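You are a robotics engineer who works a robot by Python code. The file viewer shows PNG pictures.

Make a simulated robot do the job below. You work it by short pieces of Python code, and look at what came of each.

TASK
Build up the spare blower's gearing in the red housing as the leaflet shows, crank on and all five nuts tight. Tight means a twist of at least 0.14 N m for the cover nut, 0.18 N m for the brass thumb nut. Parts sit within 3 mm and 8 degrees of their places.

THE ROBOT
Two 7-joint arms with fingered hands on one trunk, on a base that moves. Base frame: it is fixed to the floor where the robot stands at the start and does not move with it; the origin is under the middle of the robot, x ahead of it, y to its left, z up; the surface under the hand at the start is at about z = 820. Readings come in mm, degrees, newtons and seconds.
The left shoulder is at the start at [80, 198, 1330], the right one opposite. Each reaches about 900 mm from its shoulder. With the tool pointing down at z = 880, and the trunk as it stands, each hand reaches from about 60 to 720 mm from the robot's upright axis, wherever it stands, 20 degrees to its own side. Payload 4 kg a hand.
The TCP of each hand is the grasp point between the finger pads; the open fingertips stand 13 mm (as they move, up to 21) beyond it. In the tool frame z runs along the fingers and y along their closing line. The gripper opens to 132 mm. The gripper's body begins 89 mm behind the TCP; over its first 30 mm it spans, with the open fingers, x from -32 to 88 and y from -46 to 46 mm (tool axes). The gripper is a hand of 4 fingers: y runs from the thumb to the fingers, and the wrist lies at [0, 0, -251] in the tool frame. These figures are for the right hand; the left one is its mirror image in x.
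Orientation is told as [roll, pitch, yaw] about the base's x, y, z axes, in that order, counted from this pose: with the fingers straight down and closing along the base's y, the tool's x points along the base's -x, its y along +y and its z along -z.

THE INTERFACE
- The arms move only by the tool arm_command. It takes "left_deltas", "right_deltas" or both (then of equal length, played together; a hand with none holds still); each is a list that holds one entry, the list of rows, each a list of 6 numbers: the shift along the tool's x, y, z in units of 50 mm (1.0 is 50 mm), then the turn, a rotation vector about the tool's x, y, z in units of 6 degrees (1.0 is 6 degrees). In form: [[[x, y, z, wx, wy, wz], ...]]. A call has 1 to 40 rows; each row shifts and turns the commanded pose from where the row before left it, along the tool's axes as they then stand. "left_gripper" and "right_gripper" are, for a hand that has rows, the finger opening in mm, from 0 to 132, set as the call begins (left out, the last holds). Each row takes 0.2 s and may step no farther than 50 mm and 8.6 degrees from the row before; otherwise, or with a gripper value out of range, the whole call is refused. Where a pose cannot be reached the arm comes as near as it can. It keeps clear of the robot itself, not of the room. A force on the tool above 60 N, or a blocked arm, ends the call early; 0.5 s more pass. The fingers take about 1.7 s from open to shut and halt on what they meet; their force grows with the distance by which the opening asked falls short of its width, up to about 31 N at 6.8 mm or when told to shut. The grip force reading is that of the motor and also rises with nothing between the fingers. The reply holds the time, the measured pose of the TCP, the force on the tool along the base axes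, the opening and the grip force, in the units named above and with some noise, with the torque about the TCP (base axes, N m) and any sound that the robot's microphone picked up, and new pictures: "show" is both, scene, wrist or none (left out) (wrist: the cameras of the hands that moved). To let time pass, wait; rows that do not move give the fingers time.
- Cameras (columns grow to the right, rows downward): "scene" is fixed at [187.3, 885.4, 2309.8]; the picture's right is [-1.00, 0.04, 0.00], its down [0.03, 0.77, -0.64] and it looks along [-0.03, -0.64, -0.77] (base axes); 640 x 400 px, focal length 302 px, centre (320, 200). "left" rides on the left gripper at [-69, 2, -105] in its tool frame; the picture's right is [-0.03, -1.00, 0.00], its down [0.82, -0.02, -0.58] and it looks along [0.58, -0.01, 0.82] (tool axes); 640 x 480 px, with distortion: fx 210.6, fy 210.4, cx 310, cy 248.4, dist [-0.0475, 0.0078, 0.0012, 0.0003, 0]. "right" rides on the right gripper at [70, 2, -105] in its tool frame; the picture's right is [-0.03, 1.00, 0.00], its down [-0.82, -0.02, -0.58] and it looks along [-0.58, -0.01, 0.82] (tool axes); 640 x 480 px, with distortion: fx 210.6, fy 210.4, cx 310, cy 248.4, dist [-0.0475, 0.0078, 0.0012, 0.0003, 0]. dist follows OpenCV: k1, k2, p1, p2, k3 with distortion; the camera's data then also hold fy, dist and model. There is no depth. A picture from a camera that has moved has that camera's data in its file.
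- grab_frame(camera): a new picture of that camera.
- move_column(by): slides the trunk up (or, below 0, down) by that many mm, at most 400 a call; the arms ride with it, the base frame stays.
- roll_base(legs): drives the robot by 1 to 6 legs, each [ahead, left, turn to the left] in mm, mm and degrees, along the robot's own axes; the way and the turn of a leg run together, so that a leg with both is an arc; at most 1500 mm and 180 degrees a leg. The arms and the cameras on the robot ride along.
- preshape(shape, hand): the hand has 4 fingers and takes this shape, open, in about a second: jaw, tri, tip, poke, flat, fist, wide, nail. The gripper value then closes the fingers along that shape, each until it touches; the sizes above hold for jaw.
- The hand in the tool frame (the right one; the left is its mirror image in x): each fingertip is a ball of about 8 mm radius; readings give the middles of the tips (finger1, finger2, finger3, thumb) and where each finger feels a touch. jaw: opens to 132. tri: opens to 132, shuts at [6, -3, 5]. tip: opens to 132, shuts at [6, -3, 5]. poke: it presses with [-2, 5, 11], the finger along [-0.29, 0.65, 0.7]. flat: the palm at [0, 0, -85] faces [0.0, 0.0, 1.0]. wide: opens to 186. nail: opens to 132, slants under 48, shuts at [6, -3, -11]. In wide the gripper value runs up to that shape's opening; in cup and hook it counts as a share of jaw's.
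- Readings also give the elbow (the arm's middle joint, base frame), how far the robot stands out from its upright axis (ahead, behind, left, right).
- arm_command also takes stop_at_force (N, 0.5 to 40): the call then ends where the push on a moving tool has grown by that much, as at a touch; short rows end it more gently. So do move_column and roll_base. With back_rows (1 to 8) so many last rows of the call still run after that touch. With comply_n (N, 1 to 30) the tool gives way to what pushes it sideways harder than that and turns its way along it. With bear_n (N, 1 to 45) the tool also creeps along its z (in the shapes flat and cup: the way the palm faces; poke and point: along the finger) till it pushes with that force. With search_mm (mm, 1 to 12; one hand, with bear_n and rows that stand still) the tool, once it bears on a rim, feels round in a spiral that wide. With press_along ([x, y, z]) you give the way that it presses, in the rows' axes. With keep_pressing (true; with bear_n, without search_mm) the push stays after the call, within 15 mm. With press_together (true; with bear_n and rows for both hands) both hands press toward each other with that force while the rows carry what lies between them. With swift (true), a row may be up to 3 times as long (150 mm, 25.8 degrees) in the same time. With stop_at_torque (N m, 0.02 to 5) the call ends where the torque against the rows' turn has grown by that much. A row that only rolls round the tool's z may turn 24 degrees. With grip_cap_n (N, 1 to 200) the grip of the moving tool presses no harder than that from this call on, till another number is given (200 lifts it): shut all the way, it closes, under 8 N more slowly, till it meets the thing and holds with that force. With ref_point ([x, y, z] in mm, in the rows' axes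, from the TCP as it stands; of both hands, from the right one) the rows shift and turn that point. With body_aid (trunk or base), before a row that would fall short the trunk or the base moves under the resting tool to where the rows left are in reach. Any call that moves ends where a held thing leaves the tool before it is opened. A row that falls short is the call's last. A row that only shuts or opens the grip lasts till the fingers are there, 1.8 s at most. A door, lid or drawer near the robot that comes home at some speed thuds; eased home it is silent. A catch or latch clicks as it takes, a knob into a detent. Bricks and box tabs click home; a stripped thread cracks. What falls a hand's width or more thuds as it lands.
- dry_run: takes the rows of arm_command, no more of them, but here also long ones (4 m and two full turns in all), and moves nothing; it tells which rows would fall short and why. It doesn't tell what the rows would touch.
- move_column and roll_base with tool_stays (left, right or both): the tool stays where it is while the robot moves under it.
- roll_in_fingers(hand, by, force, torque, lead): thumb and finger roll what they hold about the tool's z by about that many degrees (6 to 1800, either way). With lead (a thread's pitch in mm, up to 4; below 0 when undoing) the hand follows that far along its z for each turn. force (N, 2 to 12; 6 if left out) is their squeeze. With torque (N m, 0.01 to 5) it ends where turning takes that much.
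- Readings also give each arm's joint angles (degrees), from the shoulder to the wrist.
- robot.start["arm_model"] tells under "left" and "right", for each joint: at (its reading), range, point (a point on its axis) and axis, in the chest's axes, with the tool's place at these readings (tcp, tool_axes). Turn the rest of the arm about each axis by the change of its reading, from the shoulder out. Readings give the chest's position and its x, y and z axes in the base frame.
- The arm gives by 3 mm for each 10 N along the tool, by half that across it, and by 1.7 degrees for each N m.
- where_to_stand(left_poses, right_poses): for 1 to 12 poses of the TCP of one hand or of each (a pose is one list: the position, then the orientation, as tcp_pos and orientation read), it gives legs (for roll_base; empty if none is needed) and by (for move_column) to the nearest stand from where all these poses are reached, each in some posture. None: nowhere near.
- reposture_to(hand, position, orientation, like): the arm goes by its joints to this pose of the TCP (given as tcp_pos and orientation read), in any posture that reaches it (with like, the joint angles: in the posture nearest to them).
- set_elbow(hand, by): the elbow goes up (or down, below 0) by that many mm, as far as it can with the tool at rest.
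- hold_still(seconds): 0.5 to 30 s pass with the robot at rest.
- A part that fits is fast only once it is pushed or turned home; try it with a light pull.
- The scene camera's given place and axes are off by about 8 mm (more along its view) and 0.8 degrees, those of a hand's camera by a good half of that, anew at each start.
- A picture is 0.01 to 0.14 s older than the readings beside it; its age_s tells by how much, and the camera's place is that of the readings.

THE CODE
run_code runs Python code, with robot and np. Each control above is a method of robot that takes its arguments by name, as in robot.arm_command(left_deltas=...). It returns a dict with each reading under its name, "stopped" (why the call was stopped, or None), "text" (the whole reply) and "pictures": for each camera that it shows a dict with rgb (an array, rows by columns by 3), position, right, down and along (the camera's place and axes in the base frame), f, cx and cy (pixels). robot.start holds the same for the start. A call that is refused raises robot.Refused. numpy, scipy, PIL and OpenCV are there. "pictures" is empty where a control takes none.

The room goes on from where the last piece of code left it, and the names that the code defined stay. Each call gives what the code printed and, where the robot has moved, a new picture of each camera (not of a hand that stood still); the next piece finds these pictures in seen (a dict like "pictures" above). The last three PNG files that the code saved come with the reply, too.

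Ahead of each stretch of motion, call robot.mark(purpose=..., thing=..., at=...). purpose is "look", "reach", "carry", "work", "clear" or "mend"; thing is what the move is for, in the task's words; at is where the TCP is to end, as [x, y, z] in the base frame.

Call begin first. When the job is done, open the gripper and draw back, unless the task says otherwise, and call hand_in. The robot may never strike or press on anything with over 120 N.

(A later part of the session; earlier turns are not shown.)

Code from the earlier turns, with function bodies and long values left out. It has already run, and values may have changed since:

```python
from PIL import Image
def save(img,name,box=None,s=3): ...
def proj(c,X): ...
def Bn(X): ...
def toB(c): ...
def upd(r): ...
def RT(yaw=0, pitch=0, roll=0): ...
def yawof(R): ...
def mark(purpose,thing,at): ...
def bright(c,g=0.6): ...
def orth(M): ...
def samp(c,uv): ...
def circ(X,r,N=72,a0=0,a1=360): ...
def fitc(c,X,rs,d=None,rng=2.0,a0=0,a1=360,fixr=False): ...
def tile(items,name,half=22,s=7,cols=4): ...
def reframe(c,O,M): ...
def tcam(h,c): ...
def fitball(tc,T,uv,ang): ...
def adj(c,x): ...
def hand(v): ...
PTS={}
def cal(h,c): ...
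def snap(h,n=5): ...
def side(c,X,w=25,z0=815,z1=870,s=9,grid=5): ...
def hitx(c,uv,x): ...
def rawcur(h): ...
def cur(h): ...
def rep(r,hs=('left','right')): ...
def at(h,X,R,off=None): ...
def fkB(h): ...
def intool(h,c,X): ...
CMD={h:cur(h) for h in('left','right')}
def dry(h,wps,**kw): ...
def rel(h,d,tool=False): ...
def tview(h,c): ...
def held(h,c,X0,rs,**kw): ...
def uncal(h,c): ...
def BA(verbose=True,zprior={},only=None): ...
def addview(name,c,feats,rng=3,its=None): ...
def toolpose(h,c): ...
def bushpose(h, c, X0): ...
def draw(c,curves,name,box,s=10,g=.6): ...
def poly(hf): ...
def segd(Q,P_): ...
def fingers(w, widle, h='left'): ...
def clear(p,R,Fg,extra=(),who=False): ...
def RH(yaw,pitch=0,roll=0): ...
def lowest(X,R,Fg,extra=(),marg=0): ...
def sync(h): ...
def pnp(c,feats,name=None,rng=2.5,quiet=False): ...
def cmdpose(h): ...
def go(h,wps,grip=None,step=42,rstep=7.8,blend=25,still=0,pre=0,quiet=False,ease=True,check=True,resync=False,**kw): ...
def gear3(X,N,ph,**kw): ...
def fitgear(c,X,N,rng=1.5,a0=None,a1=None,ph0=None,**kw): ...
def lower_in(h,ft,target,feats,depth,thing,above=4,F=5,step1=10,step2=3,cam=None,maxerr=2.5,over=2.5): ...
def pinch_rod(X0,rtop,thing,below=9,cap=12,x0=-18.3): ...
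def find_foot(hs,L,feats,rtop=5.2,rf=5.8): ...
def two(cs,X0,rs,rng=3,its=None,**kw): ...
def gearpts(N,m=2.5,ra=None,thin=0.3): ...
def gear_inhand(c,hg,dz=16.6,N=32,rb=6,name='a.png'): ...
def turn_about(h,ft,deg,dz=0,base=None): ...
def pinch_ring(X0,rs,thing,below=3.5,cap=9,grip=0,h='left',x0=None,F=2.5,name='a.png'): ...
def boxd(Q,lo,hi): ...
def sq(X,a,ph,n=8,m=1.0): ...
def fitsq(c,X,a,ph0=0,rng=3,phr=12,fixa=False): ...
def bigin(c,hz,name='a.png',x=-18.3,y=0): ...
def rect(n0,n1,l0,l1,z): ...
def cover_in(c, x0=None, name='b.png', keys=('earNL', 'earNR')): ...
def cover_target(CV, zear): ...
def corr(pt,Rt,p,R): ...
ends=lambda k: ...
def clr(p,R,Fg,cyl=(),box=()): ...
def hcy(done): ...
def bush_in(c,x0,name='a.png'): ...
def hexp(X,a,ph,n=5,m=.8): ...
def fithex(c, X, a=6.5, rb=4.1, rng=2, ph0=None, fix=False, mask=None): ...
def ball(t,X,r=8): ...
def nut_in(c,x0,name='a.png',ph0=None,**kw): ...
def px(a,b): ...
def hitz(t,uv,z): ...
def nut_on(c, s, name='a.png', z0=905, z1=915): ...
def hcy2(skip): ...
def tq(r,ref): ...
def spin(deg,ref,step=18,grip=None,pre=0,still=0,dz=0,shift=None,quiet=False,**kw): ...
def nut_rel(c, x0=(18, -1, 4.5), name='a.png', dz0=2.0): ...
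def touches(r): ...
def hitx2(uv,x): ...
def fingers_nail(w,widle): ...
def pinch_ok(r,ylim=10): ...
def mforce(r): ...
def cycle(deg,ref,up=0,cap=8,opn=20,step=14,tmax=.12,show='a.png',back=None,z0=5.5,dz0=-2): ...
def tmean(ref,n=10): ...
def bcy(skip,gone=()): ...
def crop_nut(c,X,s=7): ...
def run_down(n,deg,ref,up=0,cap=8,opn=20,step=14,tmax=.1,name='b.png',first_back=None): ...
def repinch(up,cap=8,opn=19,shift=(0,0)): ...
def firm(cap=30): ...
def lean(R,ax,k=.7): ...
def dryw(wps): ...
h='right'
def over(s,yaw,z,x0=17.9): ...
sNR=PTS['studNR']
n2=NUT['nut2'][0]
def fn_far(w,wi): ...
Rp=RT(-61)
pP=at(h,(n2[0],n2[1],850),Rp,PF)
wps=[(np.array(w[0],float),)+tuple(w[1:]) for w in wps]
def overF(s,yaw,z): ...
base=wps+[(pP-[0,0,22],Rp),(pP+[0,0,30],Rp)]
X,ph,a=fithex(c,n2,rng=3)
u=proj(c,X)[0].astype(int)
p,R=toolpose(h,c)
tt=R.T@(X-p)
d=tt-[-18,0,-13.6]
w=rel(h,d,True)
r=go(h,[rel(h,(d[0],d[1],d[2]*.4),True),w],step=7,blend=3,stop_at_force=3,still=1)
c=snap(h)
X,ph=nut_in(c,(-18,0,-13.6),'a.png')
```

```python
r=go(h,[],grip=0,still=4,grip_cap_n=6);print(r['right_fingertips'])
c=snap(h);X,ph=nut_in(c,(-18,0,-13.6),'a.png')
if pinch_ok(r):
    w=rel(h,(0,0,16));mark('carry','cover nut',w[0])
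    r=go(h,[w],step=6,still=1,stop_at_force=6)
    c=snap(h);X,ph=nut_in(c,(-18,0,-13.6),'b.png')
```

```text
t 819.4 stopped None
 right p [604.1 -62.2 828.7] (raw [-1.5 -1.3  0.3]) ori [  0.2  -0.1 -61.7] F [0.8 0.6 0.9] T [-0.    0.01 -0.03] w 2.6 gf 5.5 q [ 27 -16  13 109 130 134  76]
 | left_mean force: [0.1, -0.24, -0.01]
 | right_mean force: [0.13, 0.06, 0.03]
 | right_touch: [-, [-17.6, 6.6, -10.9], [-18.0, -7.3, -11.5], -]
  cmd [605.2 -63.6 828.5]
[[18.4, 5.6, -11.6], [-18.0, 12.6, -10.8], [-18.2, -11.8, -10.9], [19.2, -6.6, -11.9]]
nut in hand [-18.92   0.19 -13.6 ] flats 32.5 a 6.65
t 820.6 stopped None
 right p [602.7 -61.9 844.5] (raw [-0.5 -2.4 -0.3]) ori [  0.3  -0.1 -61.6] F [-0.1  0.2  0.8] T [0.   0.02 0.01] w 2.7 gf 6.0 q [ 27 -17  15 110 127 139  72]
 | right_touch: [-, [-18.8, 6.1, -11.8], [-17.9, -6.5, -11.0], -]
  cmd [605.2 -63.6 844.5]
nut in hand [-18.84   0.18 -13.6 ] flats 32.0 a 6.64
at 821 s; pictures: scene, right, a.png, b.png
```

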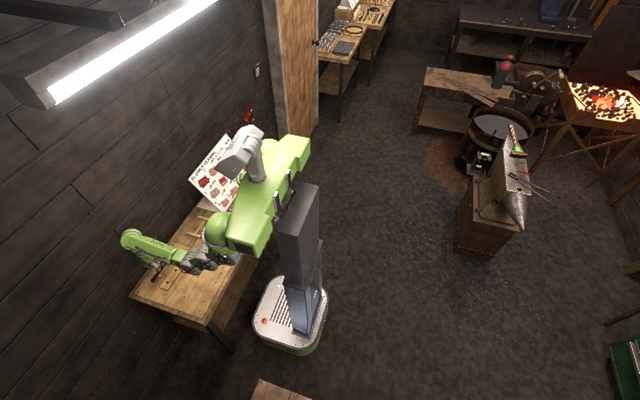

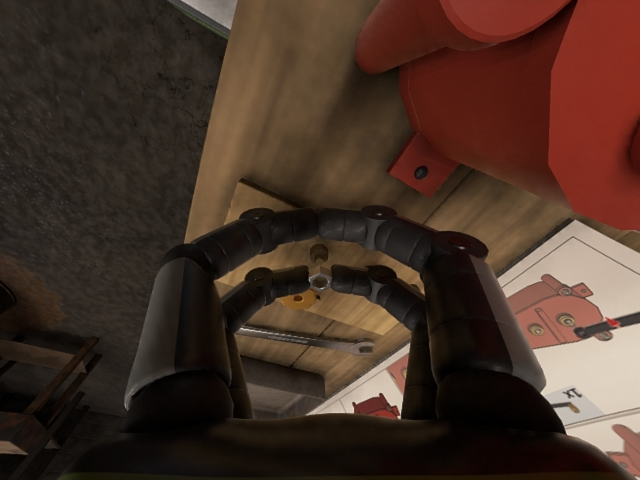

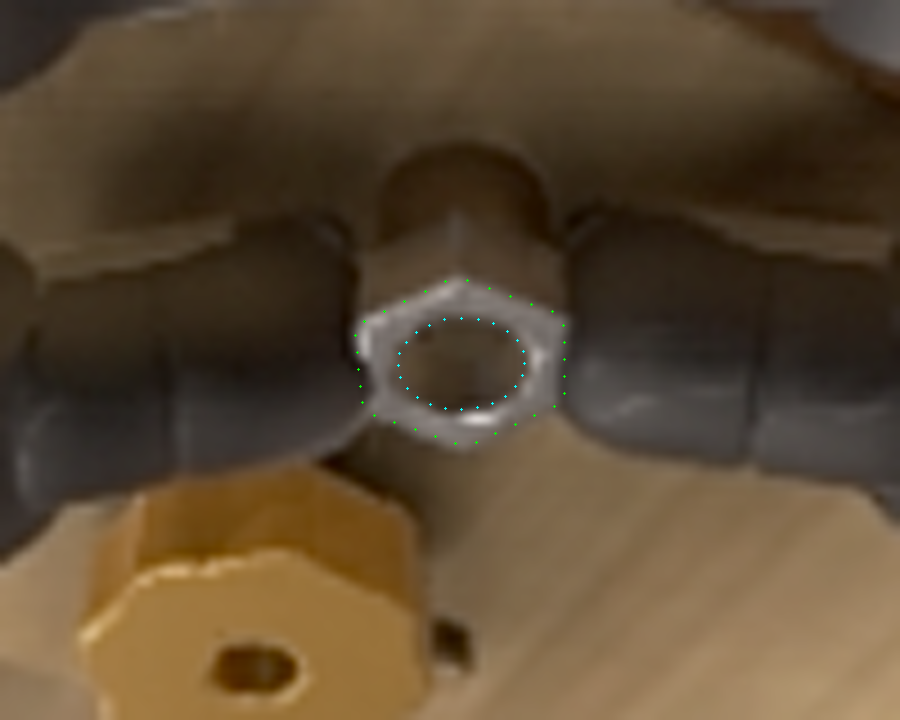

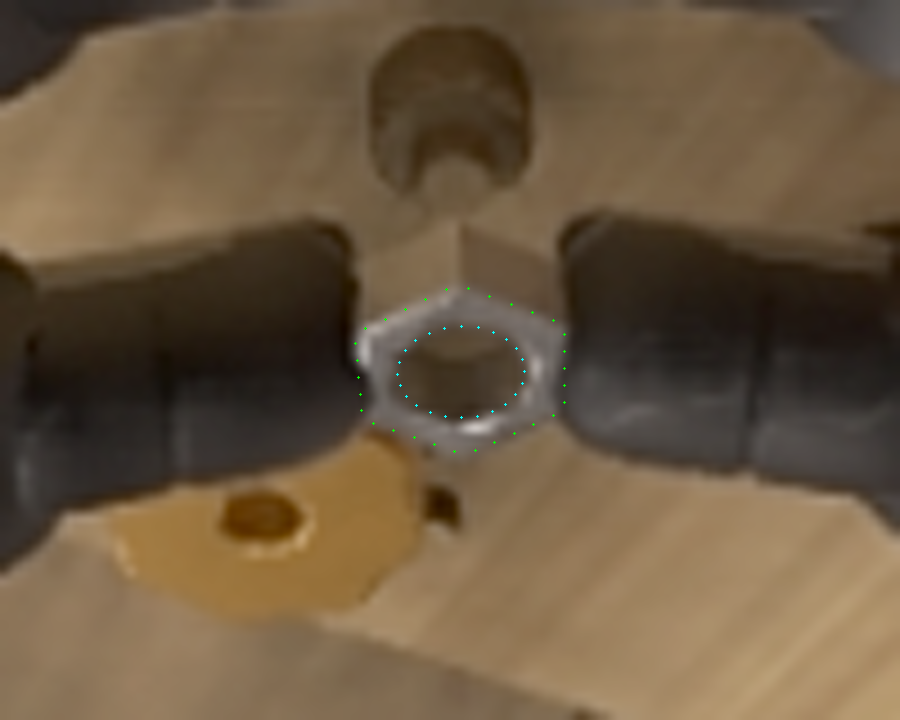

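```python
fn=np.array([-18.3,.2,-7.8])
pT=at(h,sNR+[0,0,14],RT(66),fn)
wps=[(np.array([606,-60,895.]),RT(-52),20),(np.array([616,-20,926.]),RT(-15),25),(np.array([603,2,928.]),RT(35),15),(pT+[0,0,5],RT(63),3),(pT,RT(66))]
dry(h,wps)
mark('carry','cover nut',pT)
r=go(h,wps,still=1)
c=snap(h);X,ph=nut_in(c,(-18,0,-14.3),'a.png')
PTS['eNR']=np.append(sNR[:2],900.9);PTS['eFR']=np.append(PTS['studFR'][:2],900.9)
c2,o=pnp(c,[('tR',[12.5]),('studNR',[3.1]),('eFR',[13],dict(a0=160,a1=380)),('tM',[12.5])],name='c.png',rng=3);p,R=toolpose(h,c2);print(p,p+R@fn,sNR)
```

```text
18 rows: every row is in reach
t 824.8 stopped stopped in row 17 (right hand): the arm was blocked (hand on something outside); the commanded pose is now the measured one
 right p [592.5   2.9 925.4] (raw [ 0.   0.5 -1.1]) ori [-0.  -0.2 44. ] F [ 0.4  0.5 -0.6] T [ 0.   -0.01 -0.01] w 2.7 gf 5.8 q [ 14 -41  54 104 110 159 -37]
 | right_touch: [-, [-18.5, 5.5, -10.8], [-18.5, -7.2, -11.2], -]
 | stops so far: 1
 | stopped in row 17 (right hand): the arm was blocked (hand on something outside); the commanded pose is now the measured one
  cmd [576.4  10.4 916.7]
nut in hand [-17.95   0.09 -14.3 ] flats 31.1 a 6.62
pnp shift [-2.47 -1.38  1.89] rot [ 0.03 -0.01  0.08] {'tR': [0.9, 0.8], 'studNR': [0.3, -0.5], 'eFR': [-3.1, -3.1], 'tM': [-0.2, 0.3]}
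[589.96   1.49 927.25] [603.    14.31 935.09] [583.65  27.23 910.48]
at 825 s; pictures: scene, right, a.png, c.png
```

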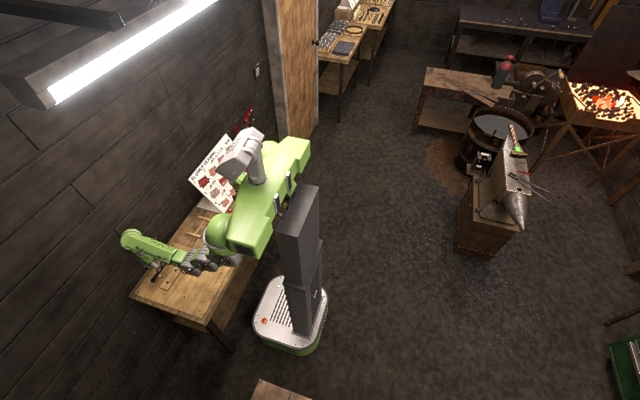

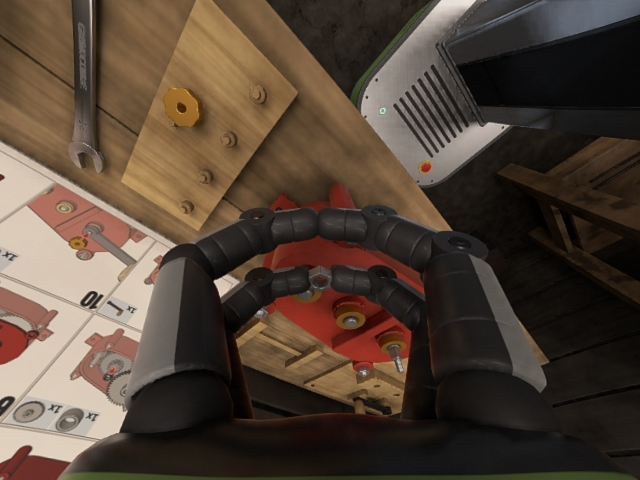

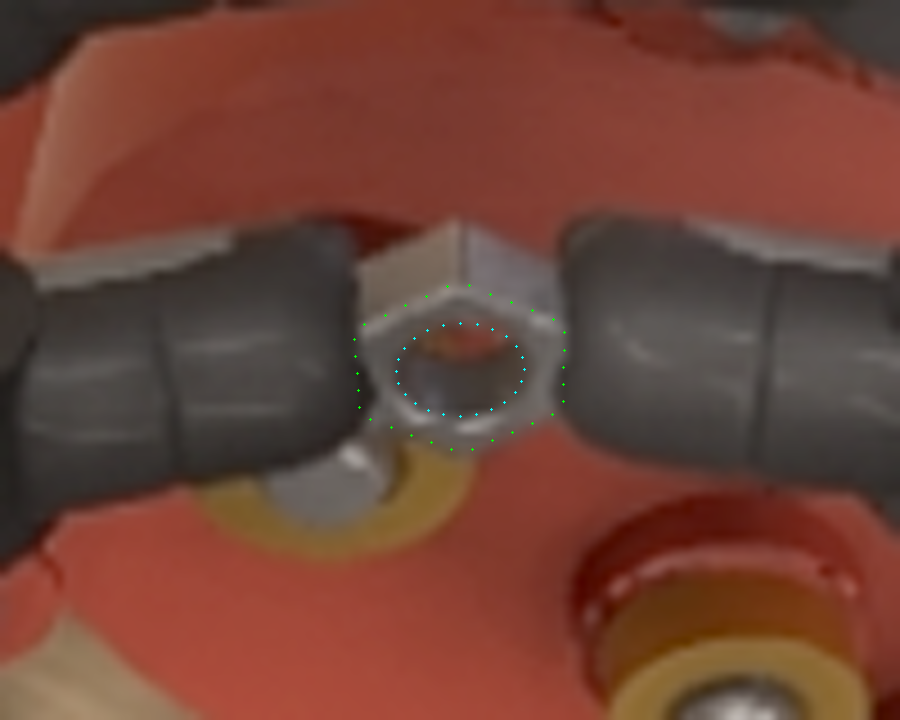

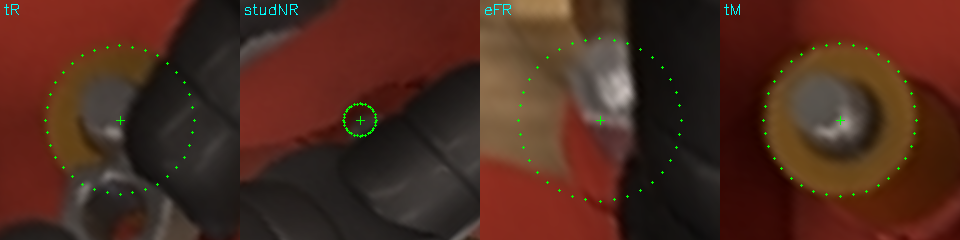

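```python
print(r['text']);print(CMD[h][0],yawof(CMD[h][1]),Bn(r['chest position']),Bn(r['right_elbow']),Bn(r['left_elbow']))
dry(h,[(pT+[0,0,5],RT(63),3),(pT,RT(66))])
g=robot.grab_frame(camera='scene');save(g['pictures']['scene']['rgb'],'a.png',(110,110,350,330),4)
```

```text
t: 824.8
left_tcp_pos: [985.1, 141.3, 905.1]
left_orientation: [0.0, -0.1, -109.7]
left_wrist_force: [0.6, 0.2, 0.0]
left_ft_torque: [0.02, -0.03, -0.01]
left_width: 33.0
left_finger_force: 0.0
left_shape: tri
left_fingertips: [[-17.9, 25.8, 5.5], [18.6, 25.0, 5.4], [17.9, -25.0, 4.9], [-17.5, -24.8, 5.8]]
left_joint angles: [0.6, 42.5, -11.2, 75.5, 129.2, 135.6, 128.6]
left_elbow: [696.8, 240.2, 1104.8]
right_tcp_pos: [558.6, -197.5, 924.3]
right_orientation: [-0.1, -0.1, 24.0]
right_wrist_force: [0.5, 0.3, -0.6]
right_ft_torque: [0.0, -0.01, -0.01]
right_width: 2.7
right_finger_force: 5.8
right_shape: nail
right_fingertips: [[18.4, 5.6, -11.6], [-18.0, 12.6, -10.8], [-18.2, -11.8, -10.9], [19.2, -6.6, -11.9]]
right_touch: [-, [-18.5, 5.5, -10.8], [-18.5, -7.2, -11.2], -]
right_joint angles: [13.7, -40.9, 54.0, 103.9, 110.2, 159.2, -37.2]
right_elbow: [313.6, -38.8, 1072.6]
right joints allow a turn about the tool's z of: [210.0, 0.0]
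trunk travel left (down, up): [-762.0, 78.0]
robot x, y, heading: [332.7, 155.0, -19.4]
stands out: [679.0, 275.0, 275.0, 329.0]
chest position: [339.0, 153.7, 1351.9]
chest axes: [[0.942, -0.3356, -0.0023], [0.3356, 0.942, 0.0001], [0.0022, -0.0009, 1.0]]
stops so far: 1
stopped in row 17 (right hand): the arm was blocked (hand on something outside); the commanded pose is now the measured one
[592.47   3.16 924.85] [-0.07 -0.13 43.88] [ 266.89  259.45 1351.9 ] [ 308.2    69.72 1072.6 ] [ 574.24  462.03 1104.8 ]
4 rows: every row is in reach
at 825 s; pictures: scene, a.png
```

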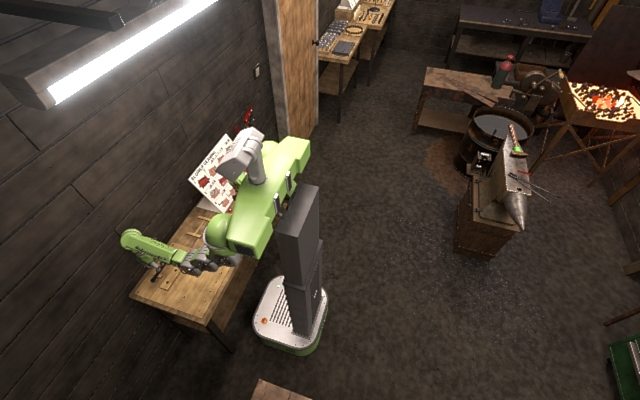

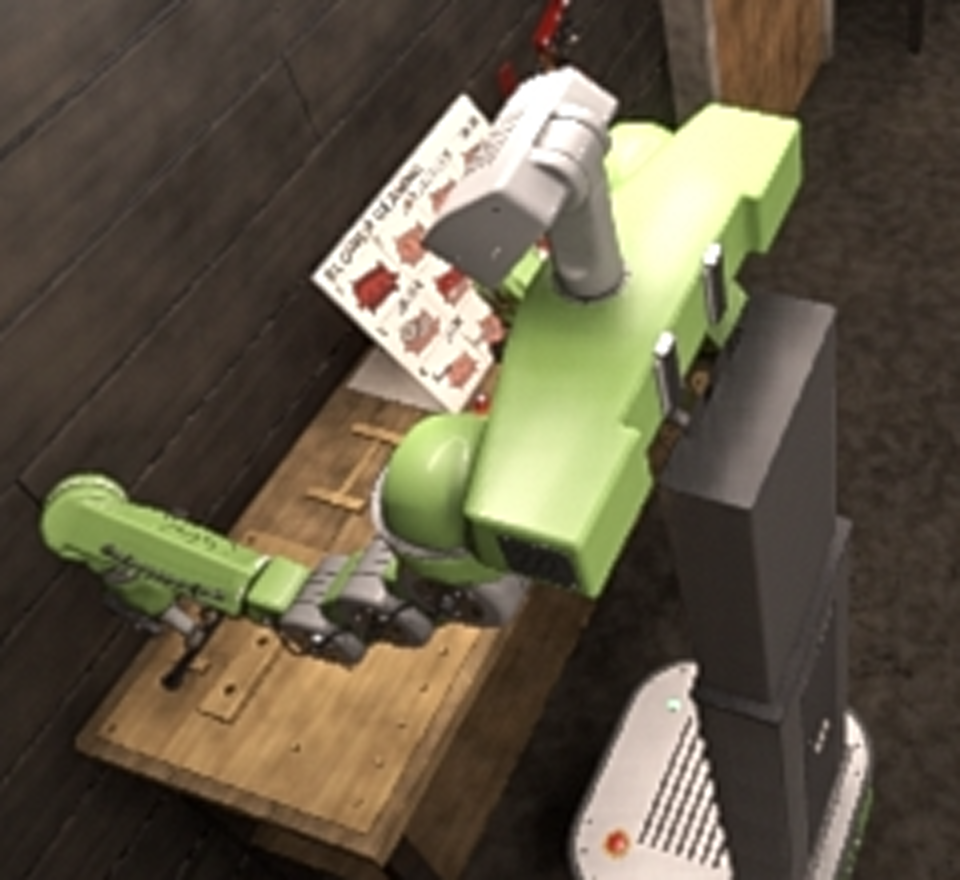

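```python
mark('mend','cover nut',CMD[h][0])
r=upd(robot.move_column(by=70,tool_stays='both'));rep(r);sync('left');sync('right')
print([l for l in r['text'].split('\n') if 'allow' in l or 'trunk' in l or 'elbow' in l])
w2=[(pT+[3,-2,4],RT(60),3),(pT,RT(66))]
dry(h,w2)
dry(h,w2+[overF(sNR,66,899)]+[overF(sNR,y,899)+(2,) for y in (46,26,6,-14,-34,-54)])
```

```text
t 826.3 stopped None
 left p [880.1 467.9 905.3] (raw [-1.1 -1.1  0.4]) ori [ -0.1   0.  -89.8] F [-0.1  0.5  0.4] T [0.01 0.   0.  ] w 33.0 gf 0.1 q [  1  44 -16  66 141 116 141]
 right p [591.2   3.5 924.2] (raw [ 0.9 -0.1 -0.4]) ori [-0.1 -0.  44. ] F [ 0.6 -0.7 -0.2] T [-0.03  0.02  0.01] w 2.7 gf 6.2 q [ 14 -31  32 108 126 140 -21]
 | right_touch: [-, [-17.9, 5.5, -10.6], [-18.3, -6.8, -11.3], -]
 | stops so far: 1
['left_elbow: [692.2, 239.0, 1167.8]', 'right_elbow: [304.3, -33.3, 1109.1]', 'trunk travel left (down, up): [-832.0, 8.0]']
4 rows: every row is in reach
20 rows: every row is in reach
at 826 s; pictures: scene
```

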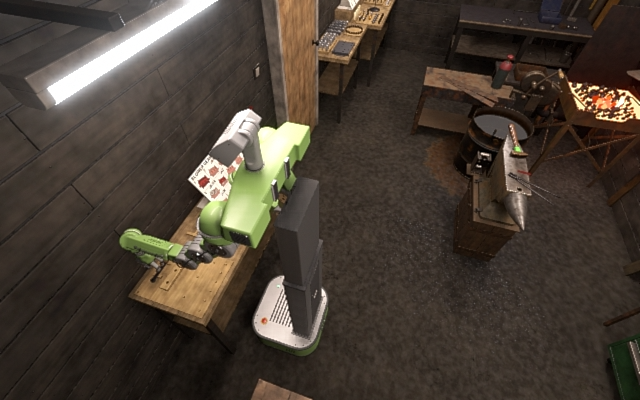

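```python
mark('carry','cover nut',pT)
r=go(h,w2,still=1)
c=snap(h);X,ph=nut_in(c,(-18,0,-14.3),'a.png')
c2,o=pnp(c,[('studNR',[3.1]),('eNR',[13]),('tM',[12.5]),('tL',[12.5])],name='c.png',rng=3);p,R=toolpose(h,c2);print(p,p+R@fn,sNR)
```

```text
t 827.7 stopped None
 right p [578.5  10.9 919. ] (raw [-0.8  0.7 -0.9]) ori [-0.1 -0.3 65.9] F [-0.4 -0.4  0.3] T [ 0.03  0.02 -0.01] w 2.7 gf 5.7 q [ 13 -35  33 109 129 136 -40]
 | right_touch: [-, [-17.8, 6.5, -10.5], [-18.0, -7.5, -10.0], -]
 | stops so far: 1
  cmd [576.4  10.4 916.7]
nut in hand [-17.95   0.28 -14.3 ] flats 29.6 a 6.46
pnp shift [-0.47  0.57 -1.12] rot [ 0.05  0.06 -0.05] {'studNR': [0.1, 7.2], 'eNR': [-0.8, -0.4], 'tM': [0.4, -0.5], 'tL': [0.1, 0.0]}
[577.88  11.48 917.87] [585.11  28.25 925.74] [583.65  27.23 910.48]
at 828 s; pictures: scene, right, a.png, c.png
```

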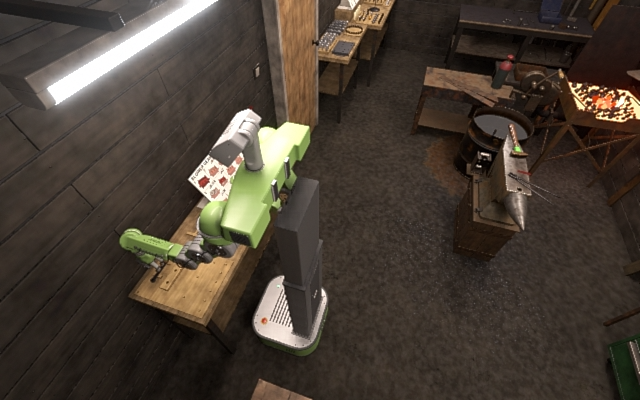

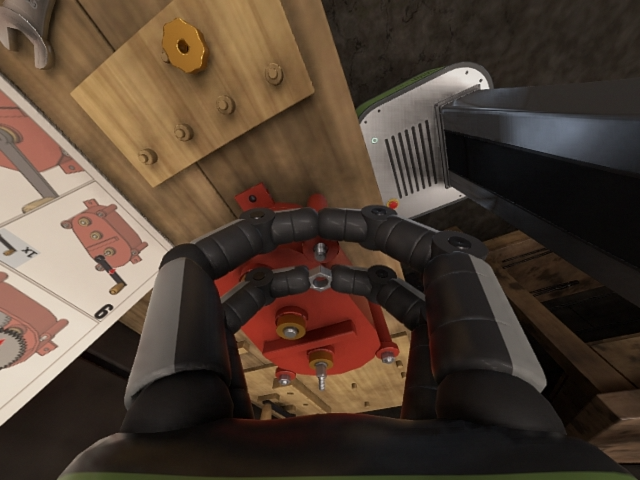

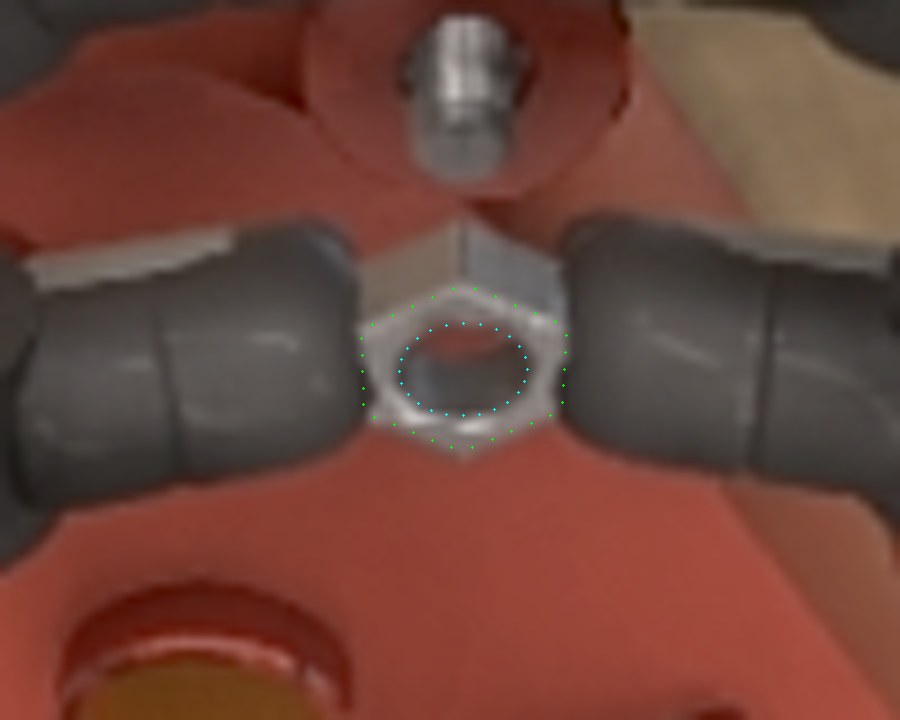

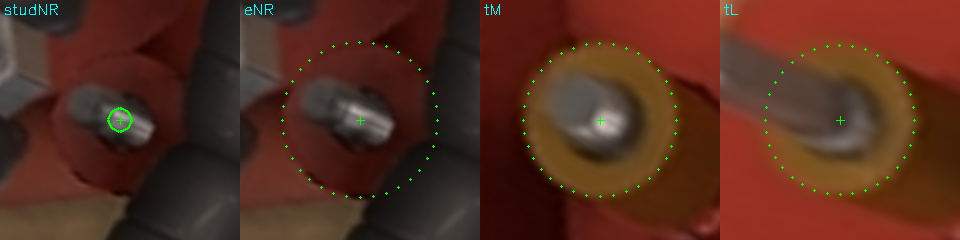

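```python
print(PTS['thumb'])
FR2=[('eNR',[13],dict(a0=0,a1=170)),('tM',[12.5]),('tL',[12.5]),('thumb',[3.2])]
c2,o=pnp(c,FR2,name='c.png',rng=3);p,R=toolpose(h,c2);fn=np.array([-18.1,.25,-7.8]);print(p,p+R@fn,sNR)
u=proj(c2,sNR)[0].astype(int);draw(c2,[circ(sNR,3.1,24),circ(PTS['eNR'],13),circ(PTS['eNR'],4.5,24)],'a.png',(u[0]-40,u[1]-25,u[0]+40,u[1]+45),11,.7)
```

```text
[ 612.92 -116.26  841.32]
pnp shift [-0.73  0.25 -1.16] rot [0.02 0.06 0.01] {'eNR': [-1.7, 0.2], 'tM': [0.4, -0.3], 'tL': [0.1, 0.1], 'thumb': [0.2, -0.1]}
[577.64  11.22 917.87] [584.76  27.83 925.75] [583.65  27.23 910.48]
at 828 s; pictures: c.png, a.png
```

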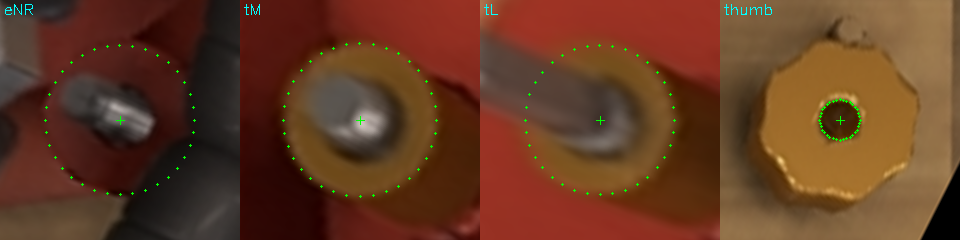

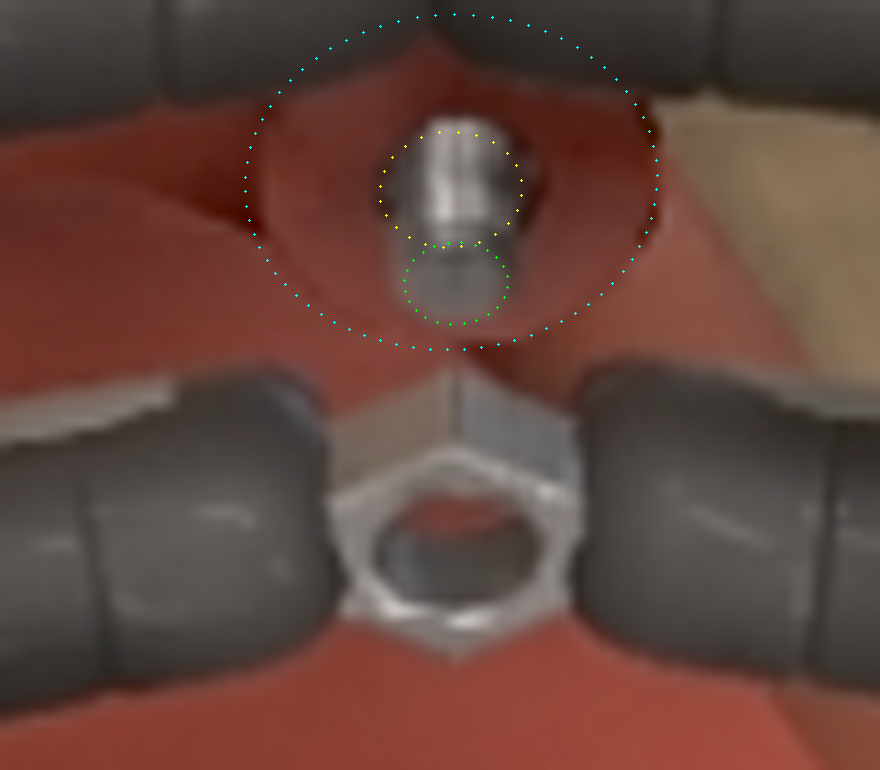

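```python
FR3=[('tM',[12.5]),('tL',[12.5]),('thumb',[3.2])]
r,c=lower_in(h,fn,sNR+[0,.3,0],FR3,3.3,'cover nut',above=3,F=3,cam=c2,step1=6,step2=2,over=.7)
u=proj(c,sNR)[0].astype(int);draw(c,[circ(sNR,3.1,24),circ(PTS['eNR'],13)],'a.png',(u[0]-40,u[1]-35,u[0]+40,u[1]+35),11,.7)
```

```text
t 828.8 stopped None
 right p [576.6  10.6 907.5] (raw [-0.5 -0.2 -2.3]) ori [-0.2 -0.3 65.9] F [-0.4  0.1  0.1] T [ 0.    0.02 -0.01] w 2.7 gf 5.6 q [ 13 -34  31 109 132 132 -38]
 | right_touch: [-, [-18.1, 5.3, -11.0], [-18.0, -6.3, -9.8], -]
 | stops so far: 1
  cmd [575.3  10.1 904.4]
pnp shift [-0.83  0.15 -1.4 ] rot [0.03 0.04 0.01] {'tM': [0.1, -0.2], 'tL': [-0.0, 0.0], 'thumb': [0.0, 0.0]}
foot [582.84  27.36 913.97] err [ 0.8   0.18 -3.5 ]
t 830.0 stopped None
 right p [576.   10.2 898.2] (raw [ 0.3  0.4 -0.6]) ori [-0.1 -0.2 65.9] F [ 0.2  0.3 -0.3] T [-0.01  0.02 -0.02] w 1.6 gf 6.0 q [ 13 -34  29 108 133 130 -36]
 | right_touch: [-, [-18.6, 7.0, -12.2], [-17.9, -5.8, -11.2], -]
 | stops so far: 1
  cmd [576.1  10.3 896.9]
pnp shift [ 0.27  0.45 -0.26] rot [-0.03  0.    0.  ] {'tM': [0.1, -0.1], 'tL': [-0.1, 0.1], 'thumb': [-0.0, 0.0]}
foot now [583.44  27.32 905.85] depth 4.6
at 830 s; pictures: scene, right, a.png
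```

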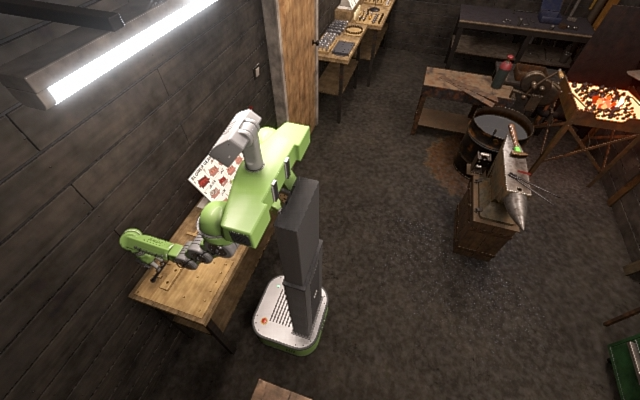

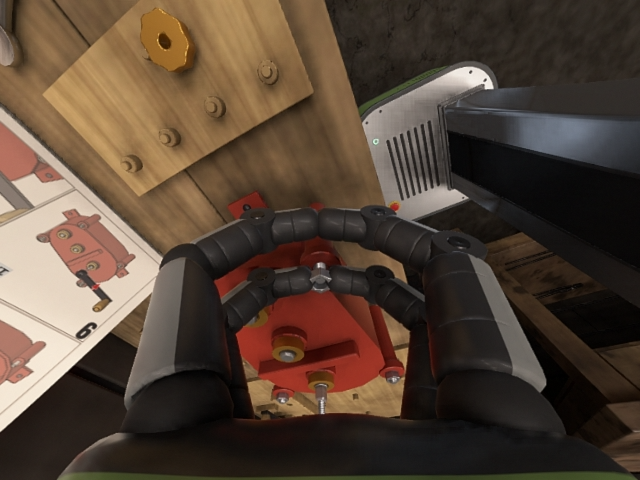

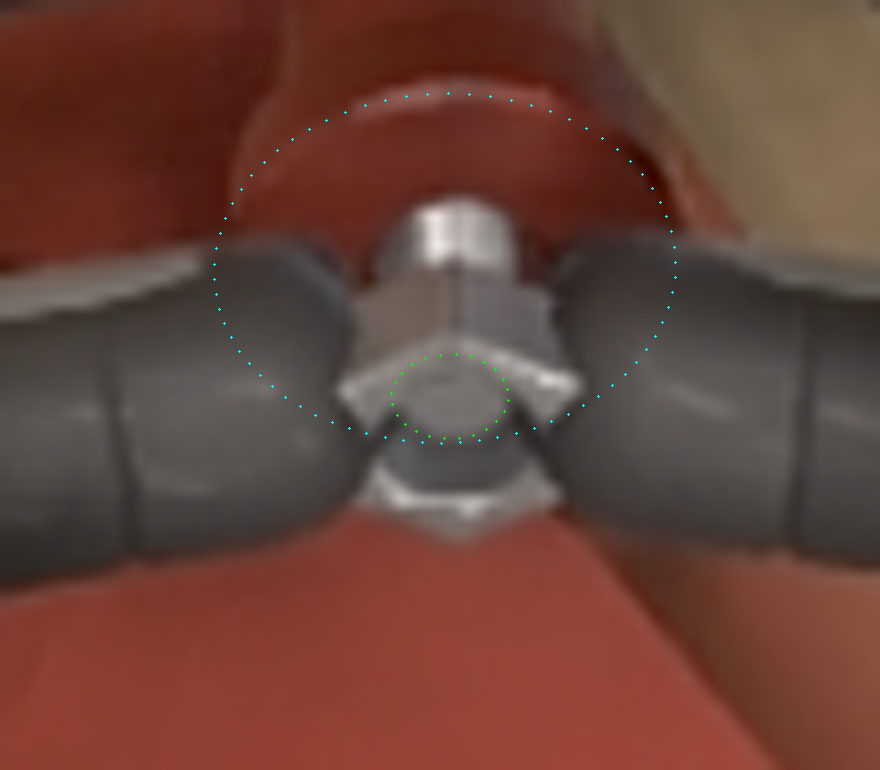

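```python
refF=np.array([-18.1,.2,-10])
mark('work','cover nut',overF(sNR,-54,899)[0])
r=spin(119,refF,step=8.4,bear_n=1.5,stop_at_torque=.12,still=1)
Image.fromarray(crop_nut(snap(h),refF,14)).save('a.png')
```

```text
t 833.5 stopped None
 right p [573.1  43.5 898. ] (raw [-0.4 -1.4 -2.5]) ori [  0.1  -0.2 -53.2] F [ 0.7 -1.3  2.2] T [-0.04 -0.    0.03] w 0.8 gf 6.3 q [  6 -28  16 118 130 134  88]
 | right_touch: [-, [-18.8, 6.0, -7.7], [-17.3, -7.4, -8.9], -]
 | stops so far: 1
  torque on the axis 0.035
at 833 s; pictures: scene, right, a.png
```

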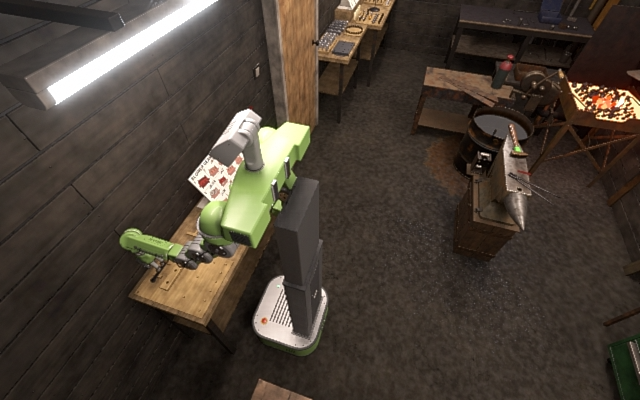

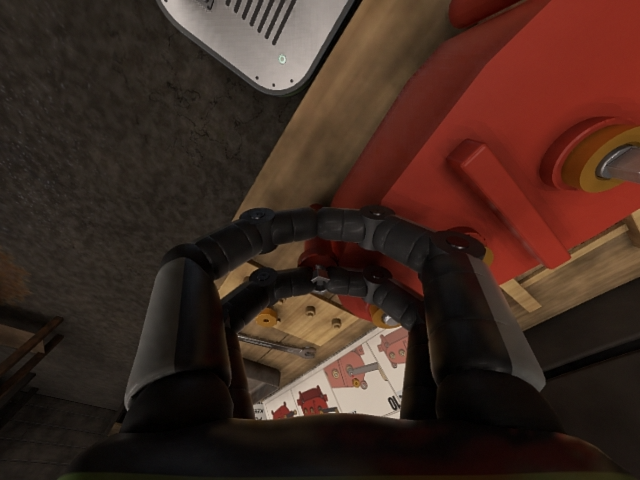

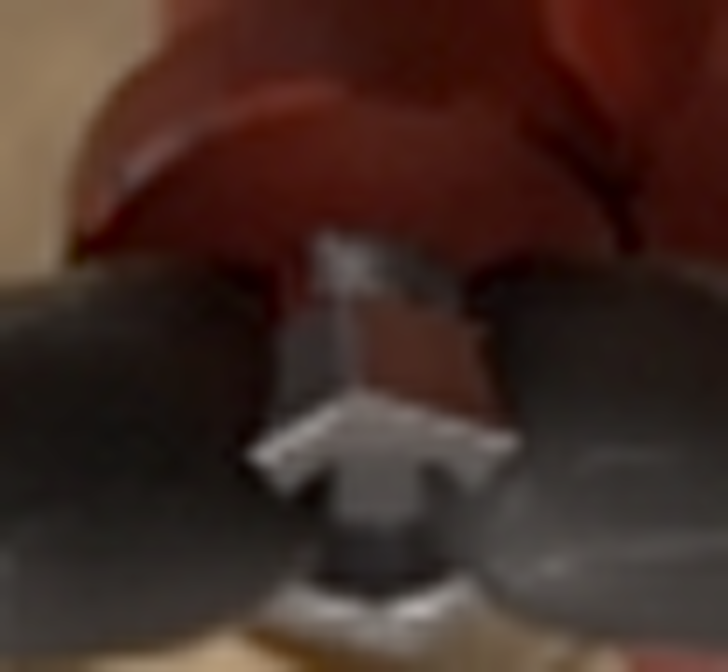

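```python
r=run_down(4,119,refF,up=2.5,cap=8,opn=19,step=15,tmax=.12)
```

```text
0 pinch  [-, [-18.5, 6.3, -11.3], [-17.7, -7.4, -11.4], -] 2.1 [-0.8  0.1  0.1]
   end  [-, [-19.3, 6.5, -10.4], [-18.6, -7.0, -12.6], -] F [ 3.   1.1 -1.5] T -0.005 z 897.9 yaw -53 None
1 pinch  [-, [-19.8, 7.4, -11.0], [-18.0, -6.4, -10.7], -] 1.0 [ 0.1 -0.  -0. ]
   end  [-, [-19.0, 5.5, -11.6], [-18.5, -5.3, -7.9], -] F [-1.4 -2.4 -1.1] T -0.004 z 898.4 yaw -53 None
2 pinch  [-, [-18.6, 6.9, -11.3], [-18.5, -6.4, -11.3], -] 1.3 [-0.1 -0.  -0. ]
   end  [-, [-18.6, 5.8, -10.5], [-18.0, -4.1, -9.1], -] F [ 0.5  0.8 -1.7] T 0.055 z 897.5 yaw -53 None
3 pinch  [-, [-18.7, 6.3, -11.8], [-18.2, -6.0, -12.4], -] 0.9 [-0.2  0.1 -0.3]
   end  [-, [-19.1, 7.6, -12.0], [-18.1, -6.3, -11.3], -] F [ 1.4 -0.3 -1.3] T 0.023 z 898.3 yaw -53 None
at 860 s; pictures: scene, b.png
```

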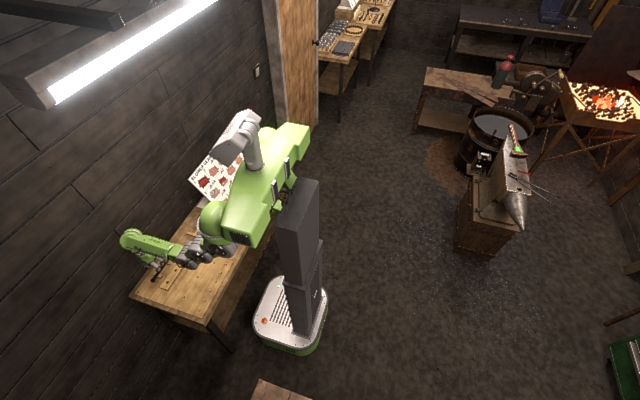

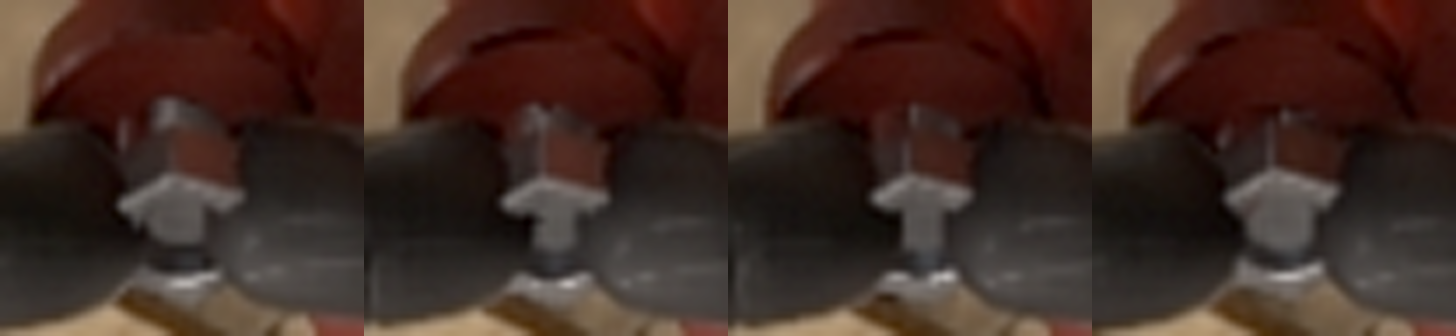

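```python
r=run_down(8,119,refF,up=.8,cap=7,opn=19,step=17,tmax=.12)
```

```text
0 pinch  [-, [-18.5, 7.3, -10.0], [-18.0, -6.6, -11.6], -] 1.6 [ 0.  -0.2  0. ]
   end  [-, [-18.8, 6.7, -10.5], [-18.0, -6.8, -10.6], -] F [ 0.4 -1.7 -1.5] T -0.007 z 899.0 yaw -53 None
1 pinch  [-, [-19.4, 7.3, -10.9], [-18.2, -6.1, -11.4], -] 3.1 [-0.1 -0.2  0. ]
   end  [-, [-18.4, 6.6, -11.3], [-17.7, -7.2, -11.2], -] F [ 0.5 -1.7 -1.8] T 0.021 z 899.1 yaw -53 None
2 pinch  [-, [-19.2, 6.9, -10.7], [-18.4, -6.0, -11.1], -] 3.1 [-0.1 -0.  -0.4]
   end  [-, [-18.7, 7.2, -10.2], [-17.2, -6.4, -11.1], -] F [-0.5 -0.4 -1.6] T 0.001 z 899.5 yaw -53 None
3 pinch  [-, [-19.5, 6.8, -10.9], [-18.7, -5.8, -10.8], -] 3.0 [ 0.1  0.  -0.2]
   end  [-, [-18.8, 7.5, -11.0], [-17.0, -6.5, -11.3], -] F [-0.1 -0.9 -0.9] T 0.001 z 899.1 yaw -53 None
4 pinch  [-, [-18.9, 7.0, -11.9], [-17.8, -6.6, -10.5], -] 2.9 [ 0.  -0.1  0.3]
   end  [-, [-18.0, 7.4, -11.5], [-18.0, -6.3, -11.3], -] F [-0.2 -2.3  0.3] T 0.029 z 898.5 yaw -53 None
5 pinch  [-, [-17.9, 7.6, -10.1], [-16.8, -5.5, -9.2], -] 3.6 [-0.1  0.1 -0.2]
   end  [-, [-18.8, 5.2, -9.3], [-17.2, -6.9, -9.3], -] F [-1.2 -1.7  0.9] T 0.016 z 899.2 yaw -54 None
6 pinch  [-, [-19.0, 7.0, -10.6], [-17.2, -6.3, -9.5], -] 0.7 [ 0.1 -0.1  0.7]
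   end  [-, [-18.9, 5.9, -7.4], [-18.5, -5.7, -9.0], -] F [ 0.4 -0.8 -2.9] T 0.033 z 899.1 yaw -53 None
7 pinch  [-, [-18.9, 6.1, -10.1], [-17.0, -7.0, -9.4], -] 3.6 [0.  0.1 0.1]
   end  [-, [-19.6, 6.0, -7.2], [-16.8, -7.0, -7.4], -] F [ 1.4 -1.1  0.6] T 0.002 z 899.8 yaw -54 None
at 910 s; pictures: scene, right, b.png
```

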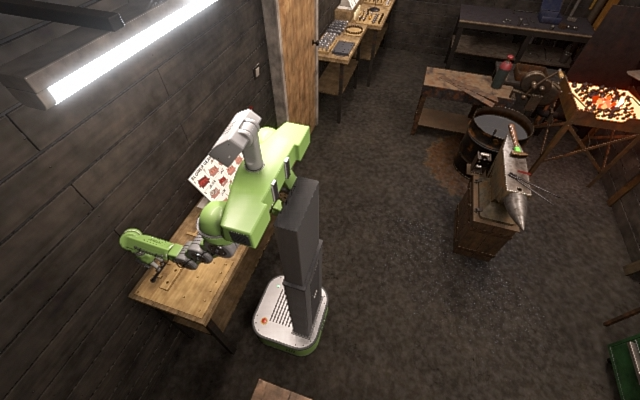

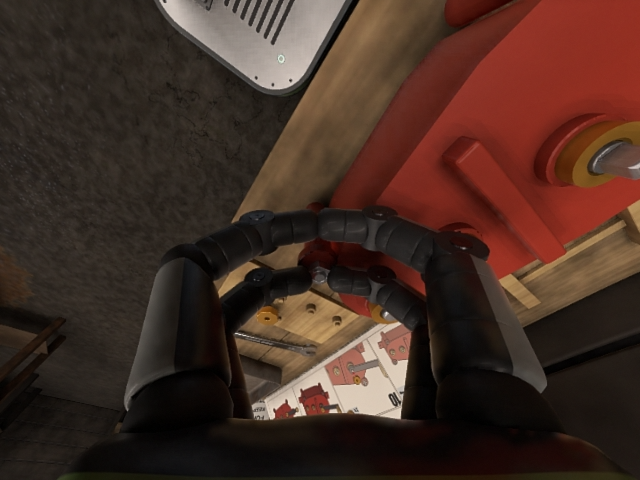

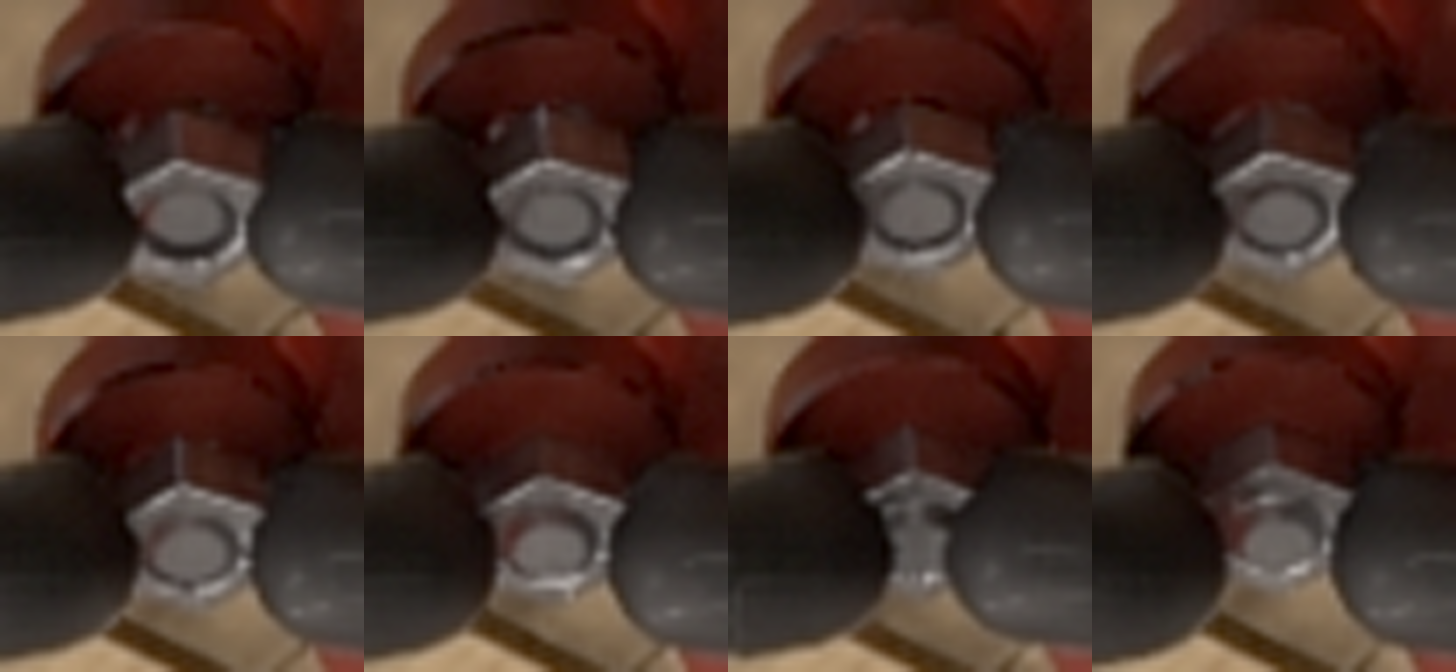

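```python
r=run_down(3,119,refF,up=-.9,cap=12,opn=19,step=12,tmax=.1)
```

```text
0 pinch  [-, [-19.8, 7.3, -7.4], [-16.0, -6.5, -7.6], -] 2.8 [ 0.  -0.2  0. ]
   end  [-, [-19.4, 7.5, -7.1], [-17.2, -7.9, -7.0], -] F [ 0.4 -1.4  1.9] T 0.049 z 898.7 yaw -54 None
1 pinch  [-, [-19.6, 7.5, -5.0], [-16.9, -5.6, -5.3], -] 0.4 [-0.1 -0.1  0.2]
   end  [-, [-18.7, 5.6, -5.4], [-17.7, -6.8, -4.7], -] F [ 2.8 -1.8 -1.5] T -0.031 z 899.1 yaw -54 None
2 pinch  [-, [-19.2, 6.8, -6.9], [-16.9, -7.9, -7.5], -] 2.8 [ 0.2 -0.1  0.3]
   end  [-, [-20.4, 5.5, -6.0], [-17.5, -6.2, -6.3], -] F [-1.  -1.   2.3] T 0.066 z 899.6 yaw -53 None
at 930 s; pictures: scene, b.png
```

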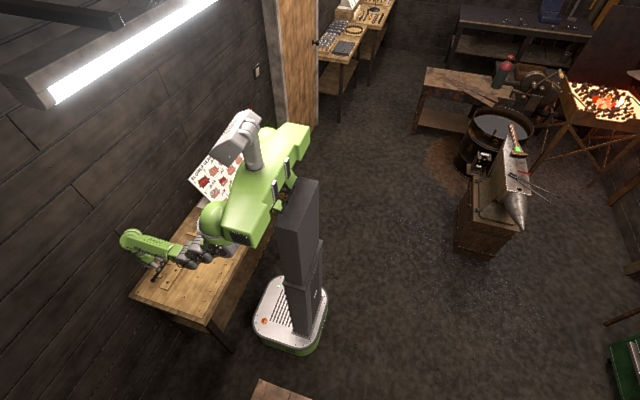

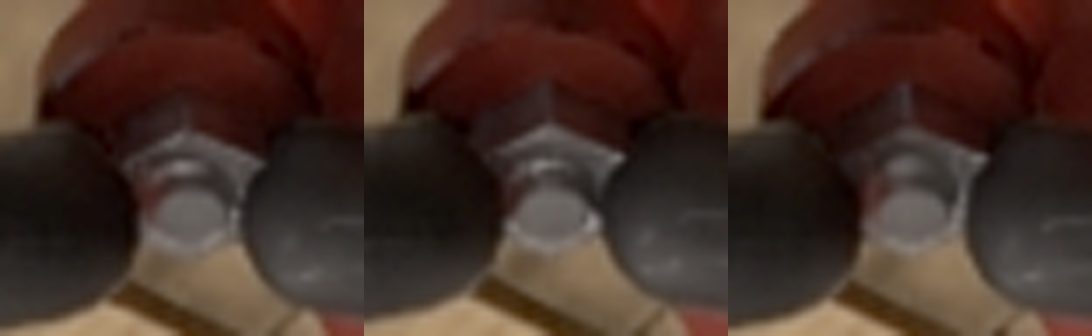

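```python
r=spin(-119,refF,step=20,grip=18,pre=1,swift=True,dz=.8,still=1)
c=snap(h);print(nut_rel(c,(-18,.2,-8.5),'a.png',dz0=-3.0))
X,ph=nut_in(c,(-18,.2,-8.5),None)
c2,o=pnp(c,FR3,rng=3);p,R=toolpose(h,c2);print(p,R.T@(sNR-p))
```

```text
t 932.9 stopped None
 right p [575.9  10.  899.3] (raw [ 0.   0.6 -0.9]) ori [ 0.  -0.1 65.6] F [-0.   0.9  0. ] T [-0.    0.01  0.  ] w 18.0 gf 0.1 q [ 13 -35  32 107 133 130 -35]
 | stops so far: 1
  torque on the axis -0.007
nut [-19.12   0.56  -8.5 ] flats 24.9 stud [-19.07   1.53 -12.43] nut top above stud tip -3.93
(array([-19.12,   0.56,  -8.5 ]), np.float64(24.888412122330983), np.float64(-3.933765818438431))
nut in hand [-19.     0.22  -8.5 ] flats 31.4 a 6.77
pnp shift [ 0.36  0.67 -1.25] rot [ 0.    0.02 -0.03] {'tM': [0.1, -0.3], 'tL': [-0.1, 0.1], 'thumb': [-0.1, 0.1]}
[576.24  10.71 898.09] [-18.13   0.07 -12.35]
at 933 s; pictures: scene, right, a.png
```

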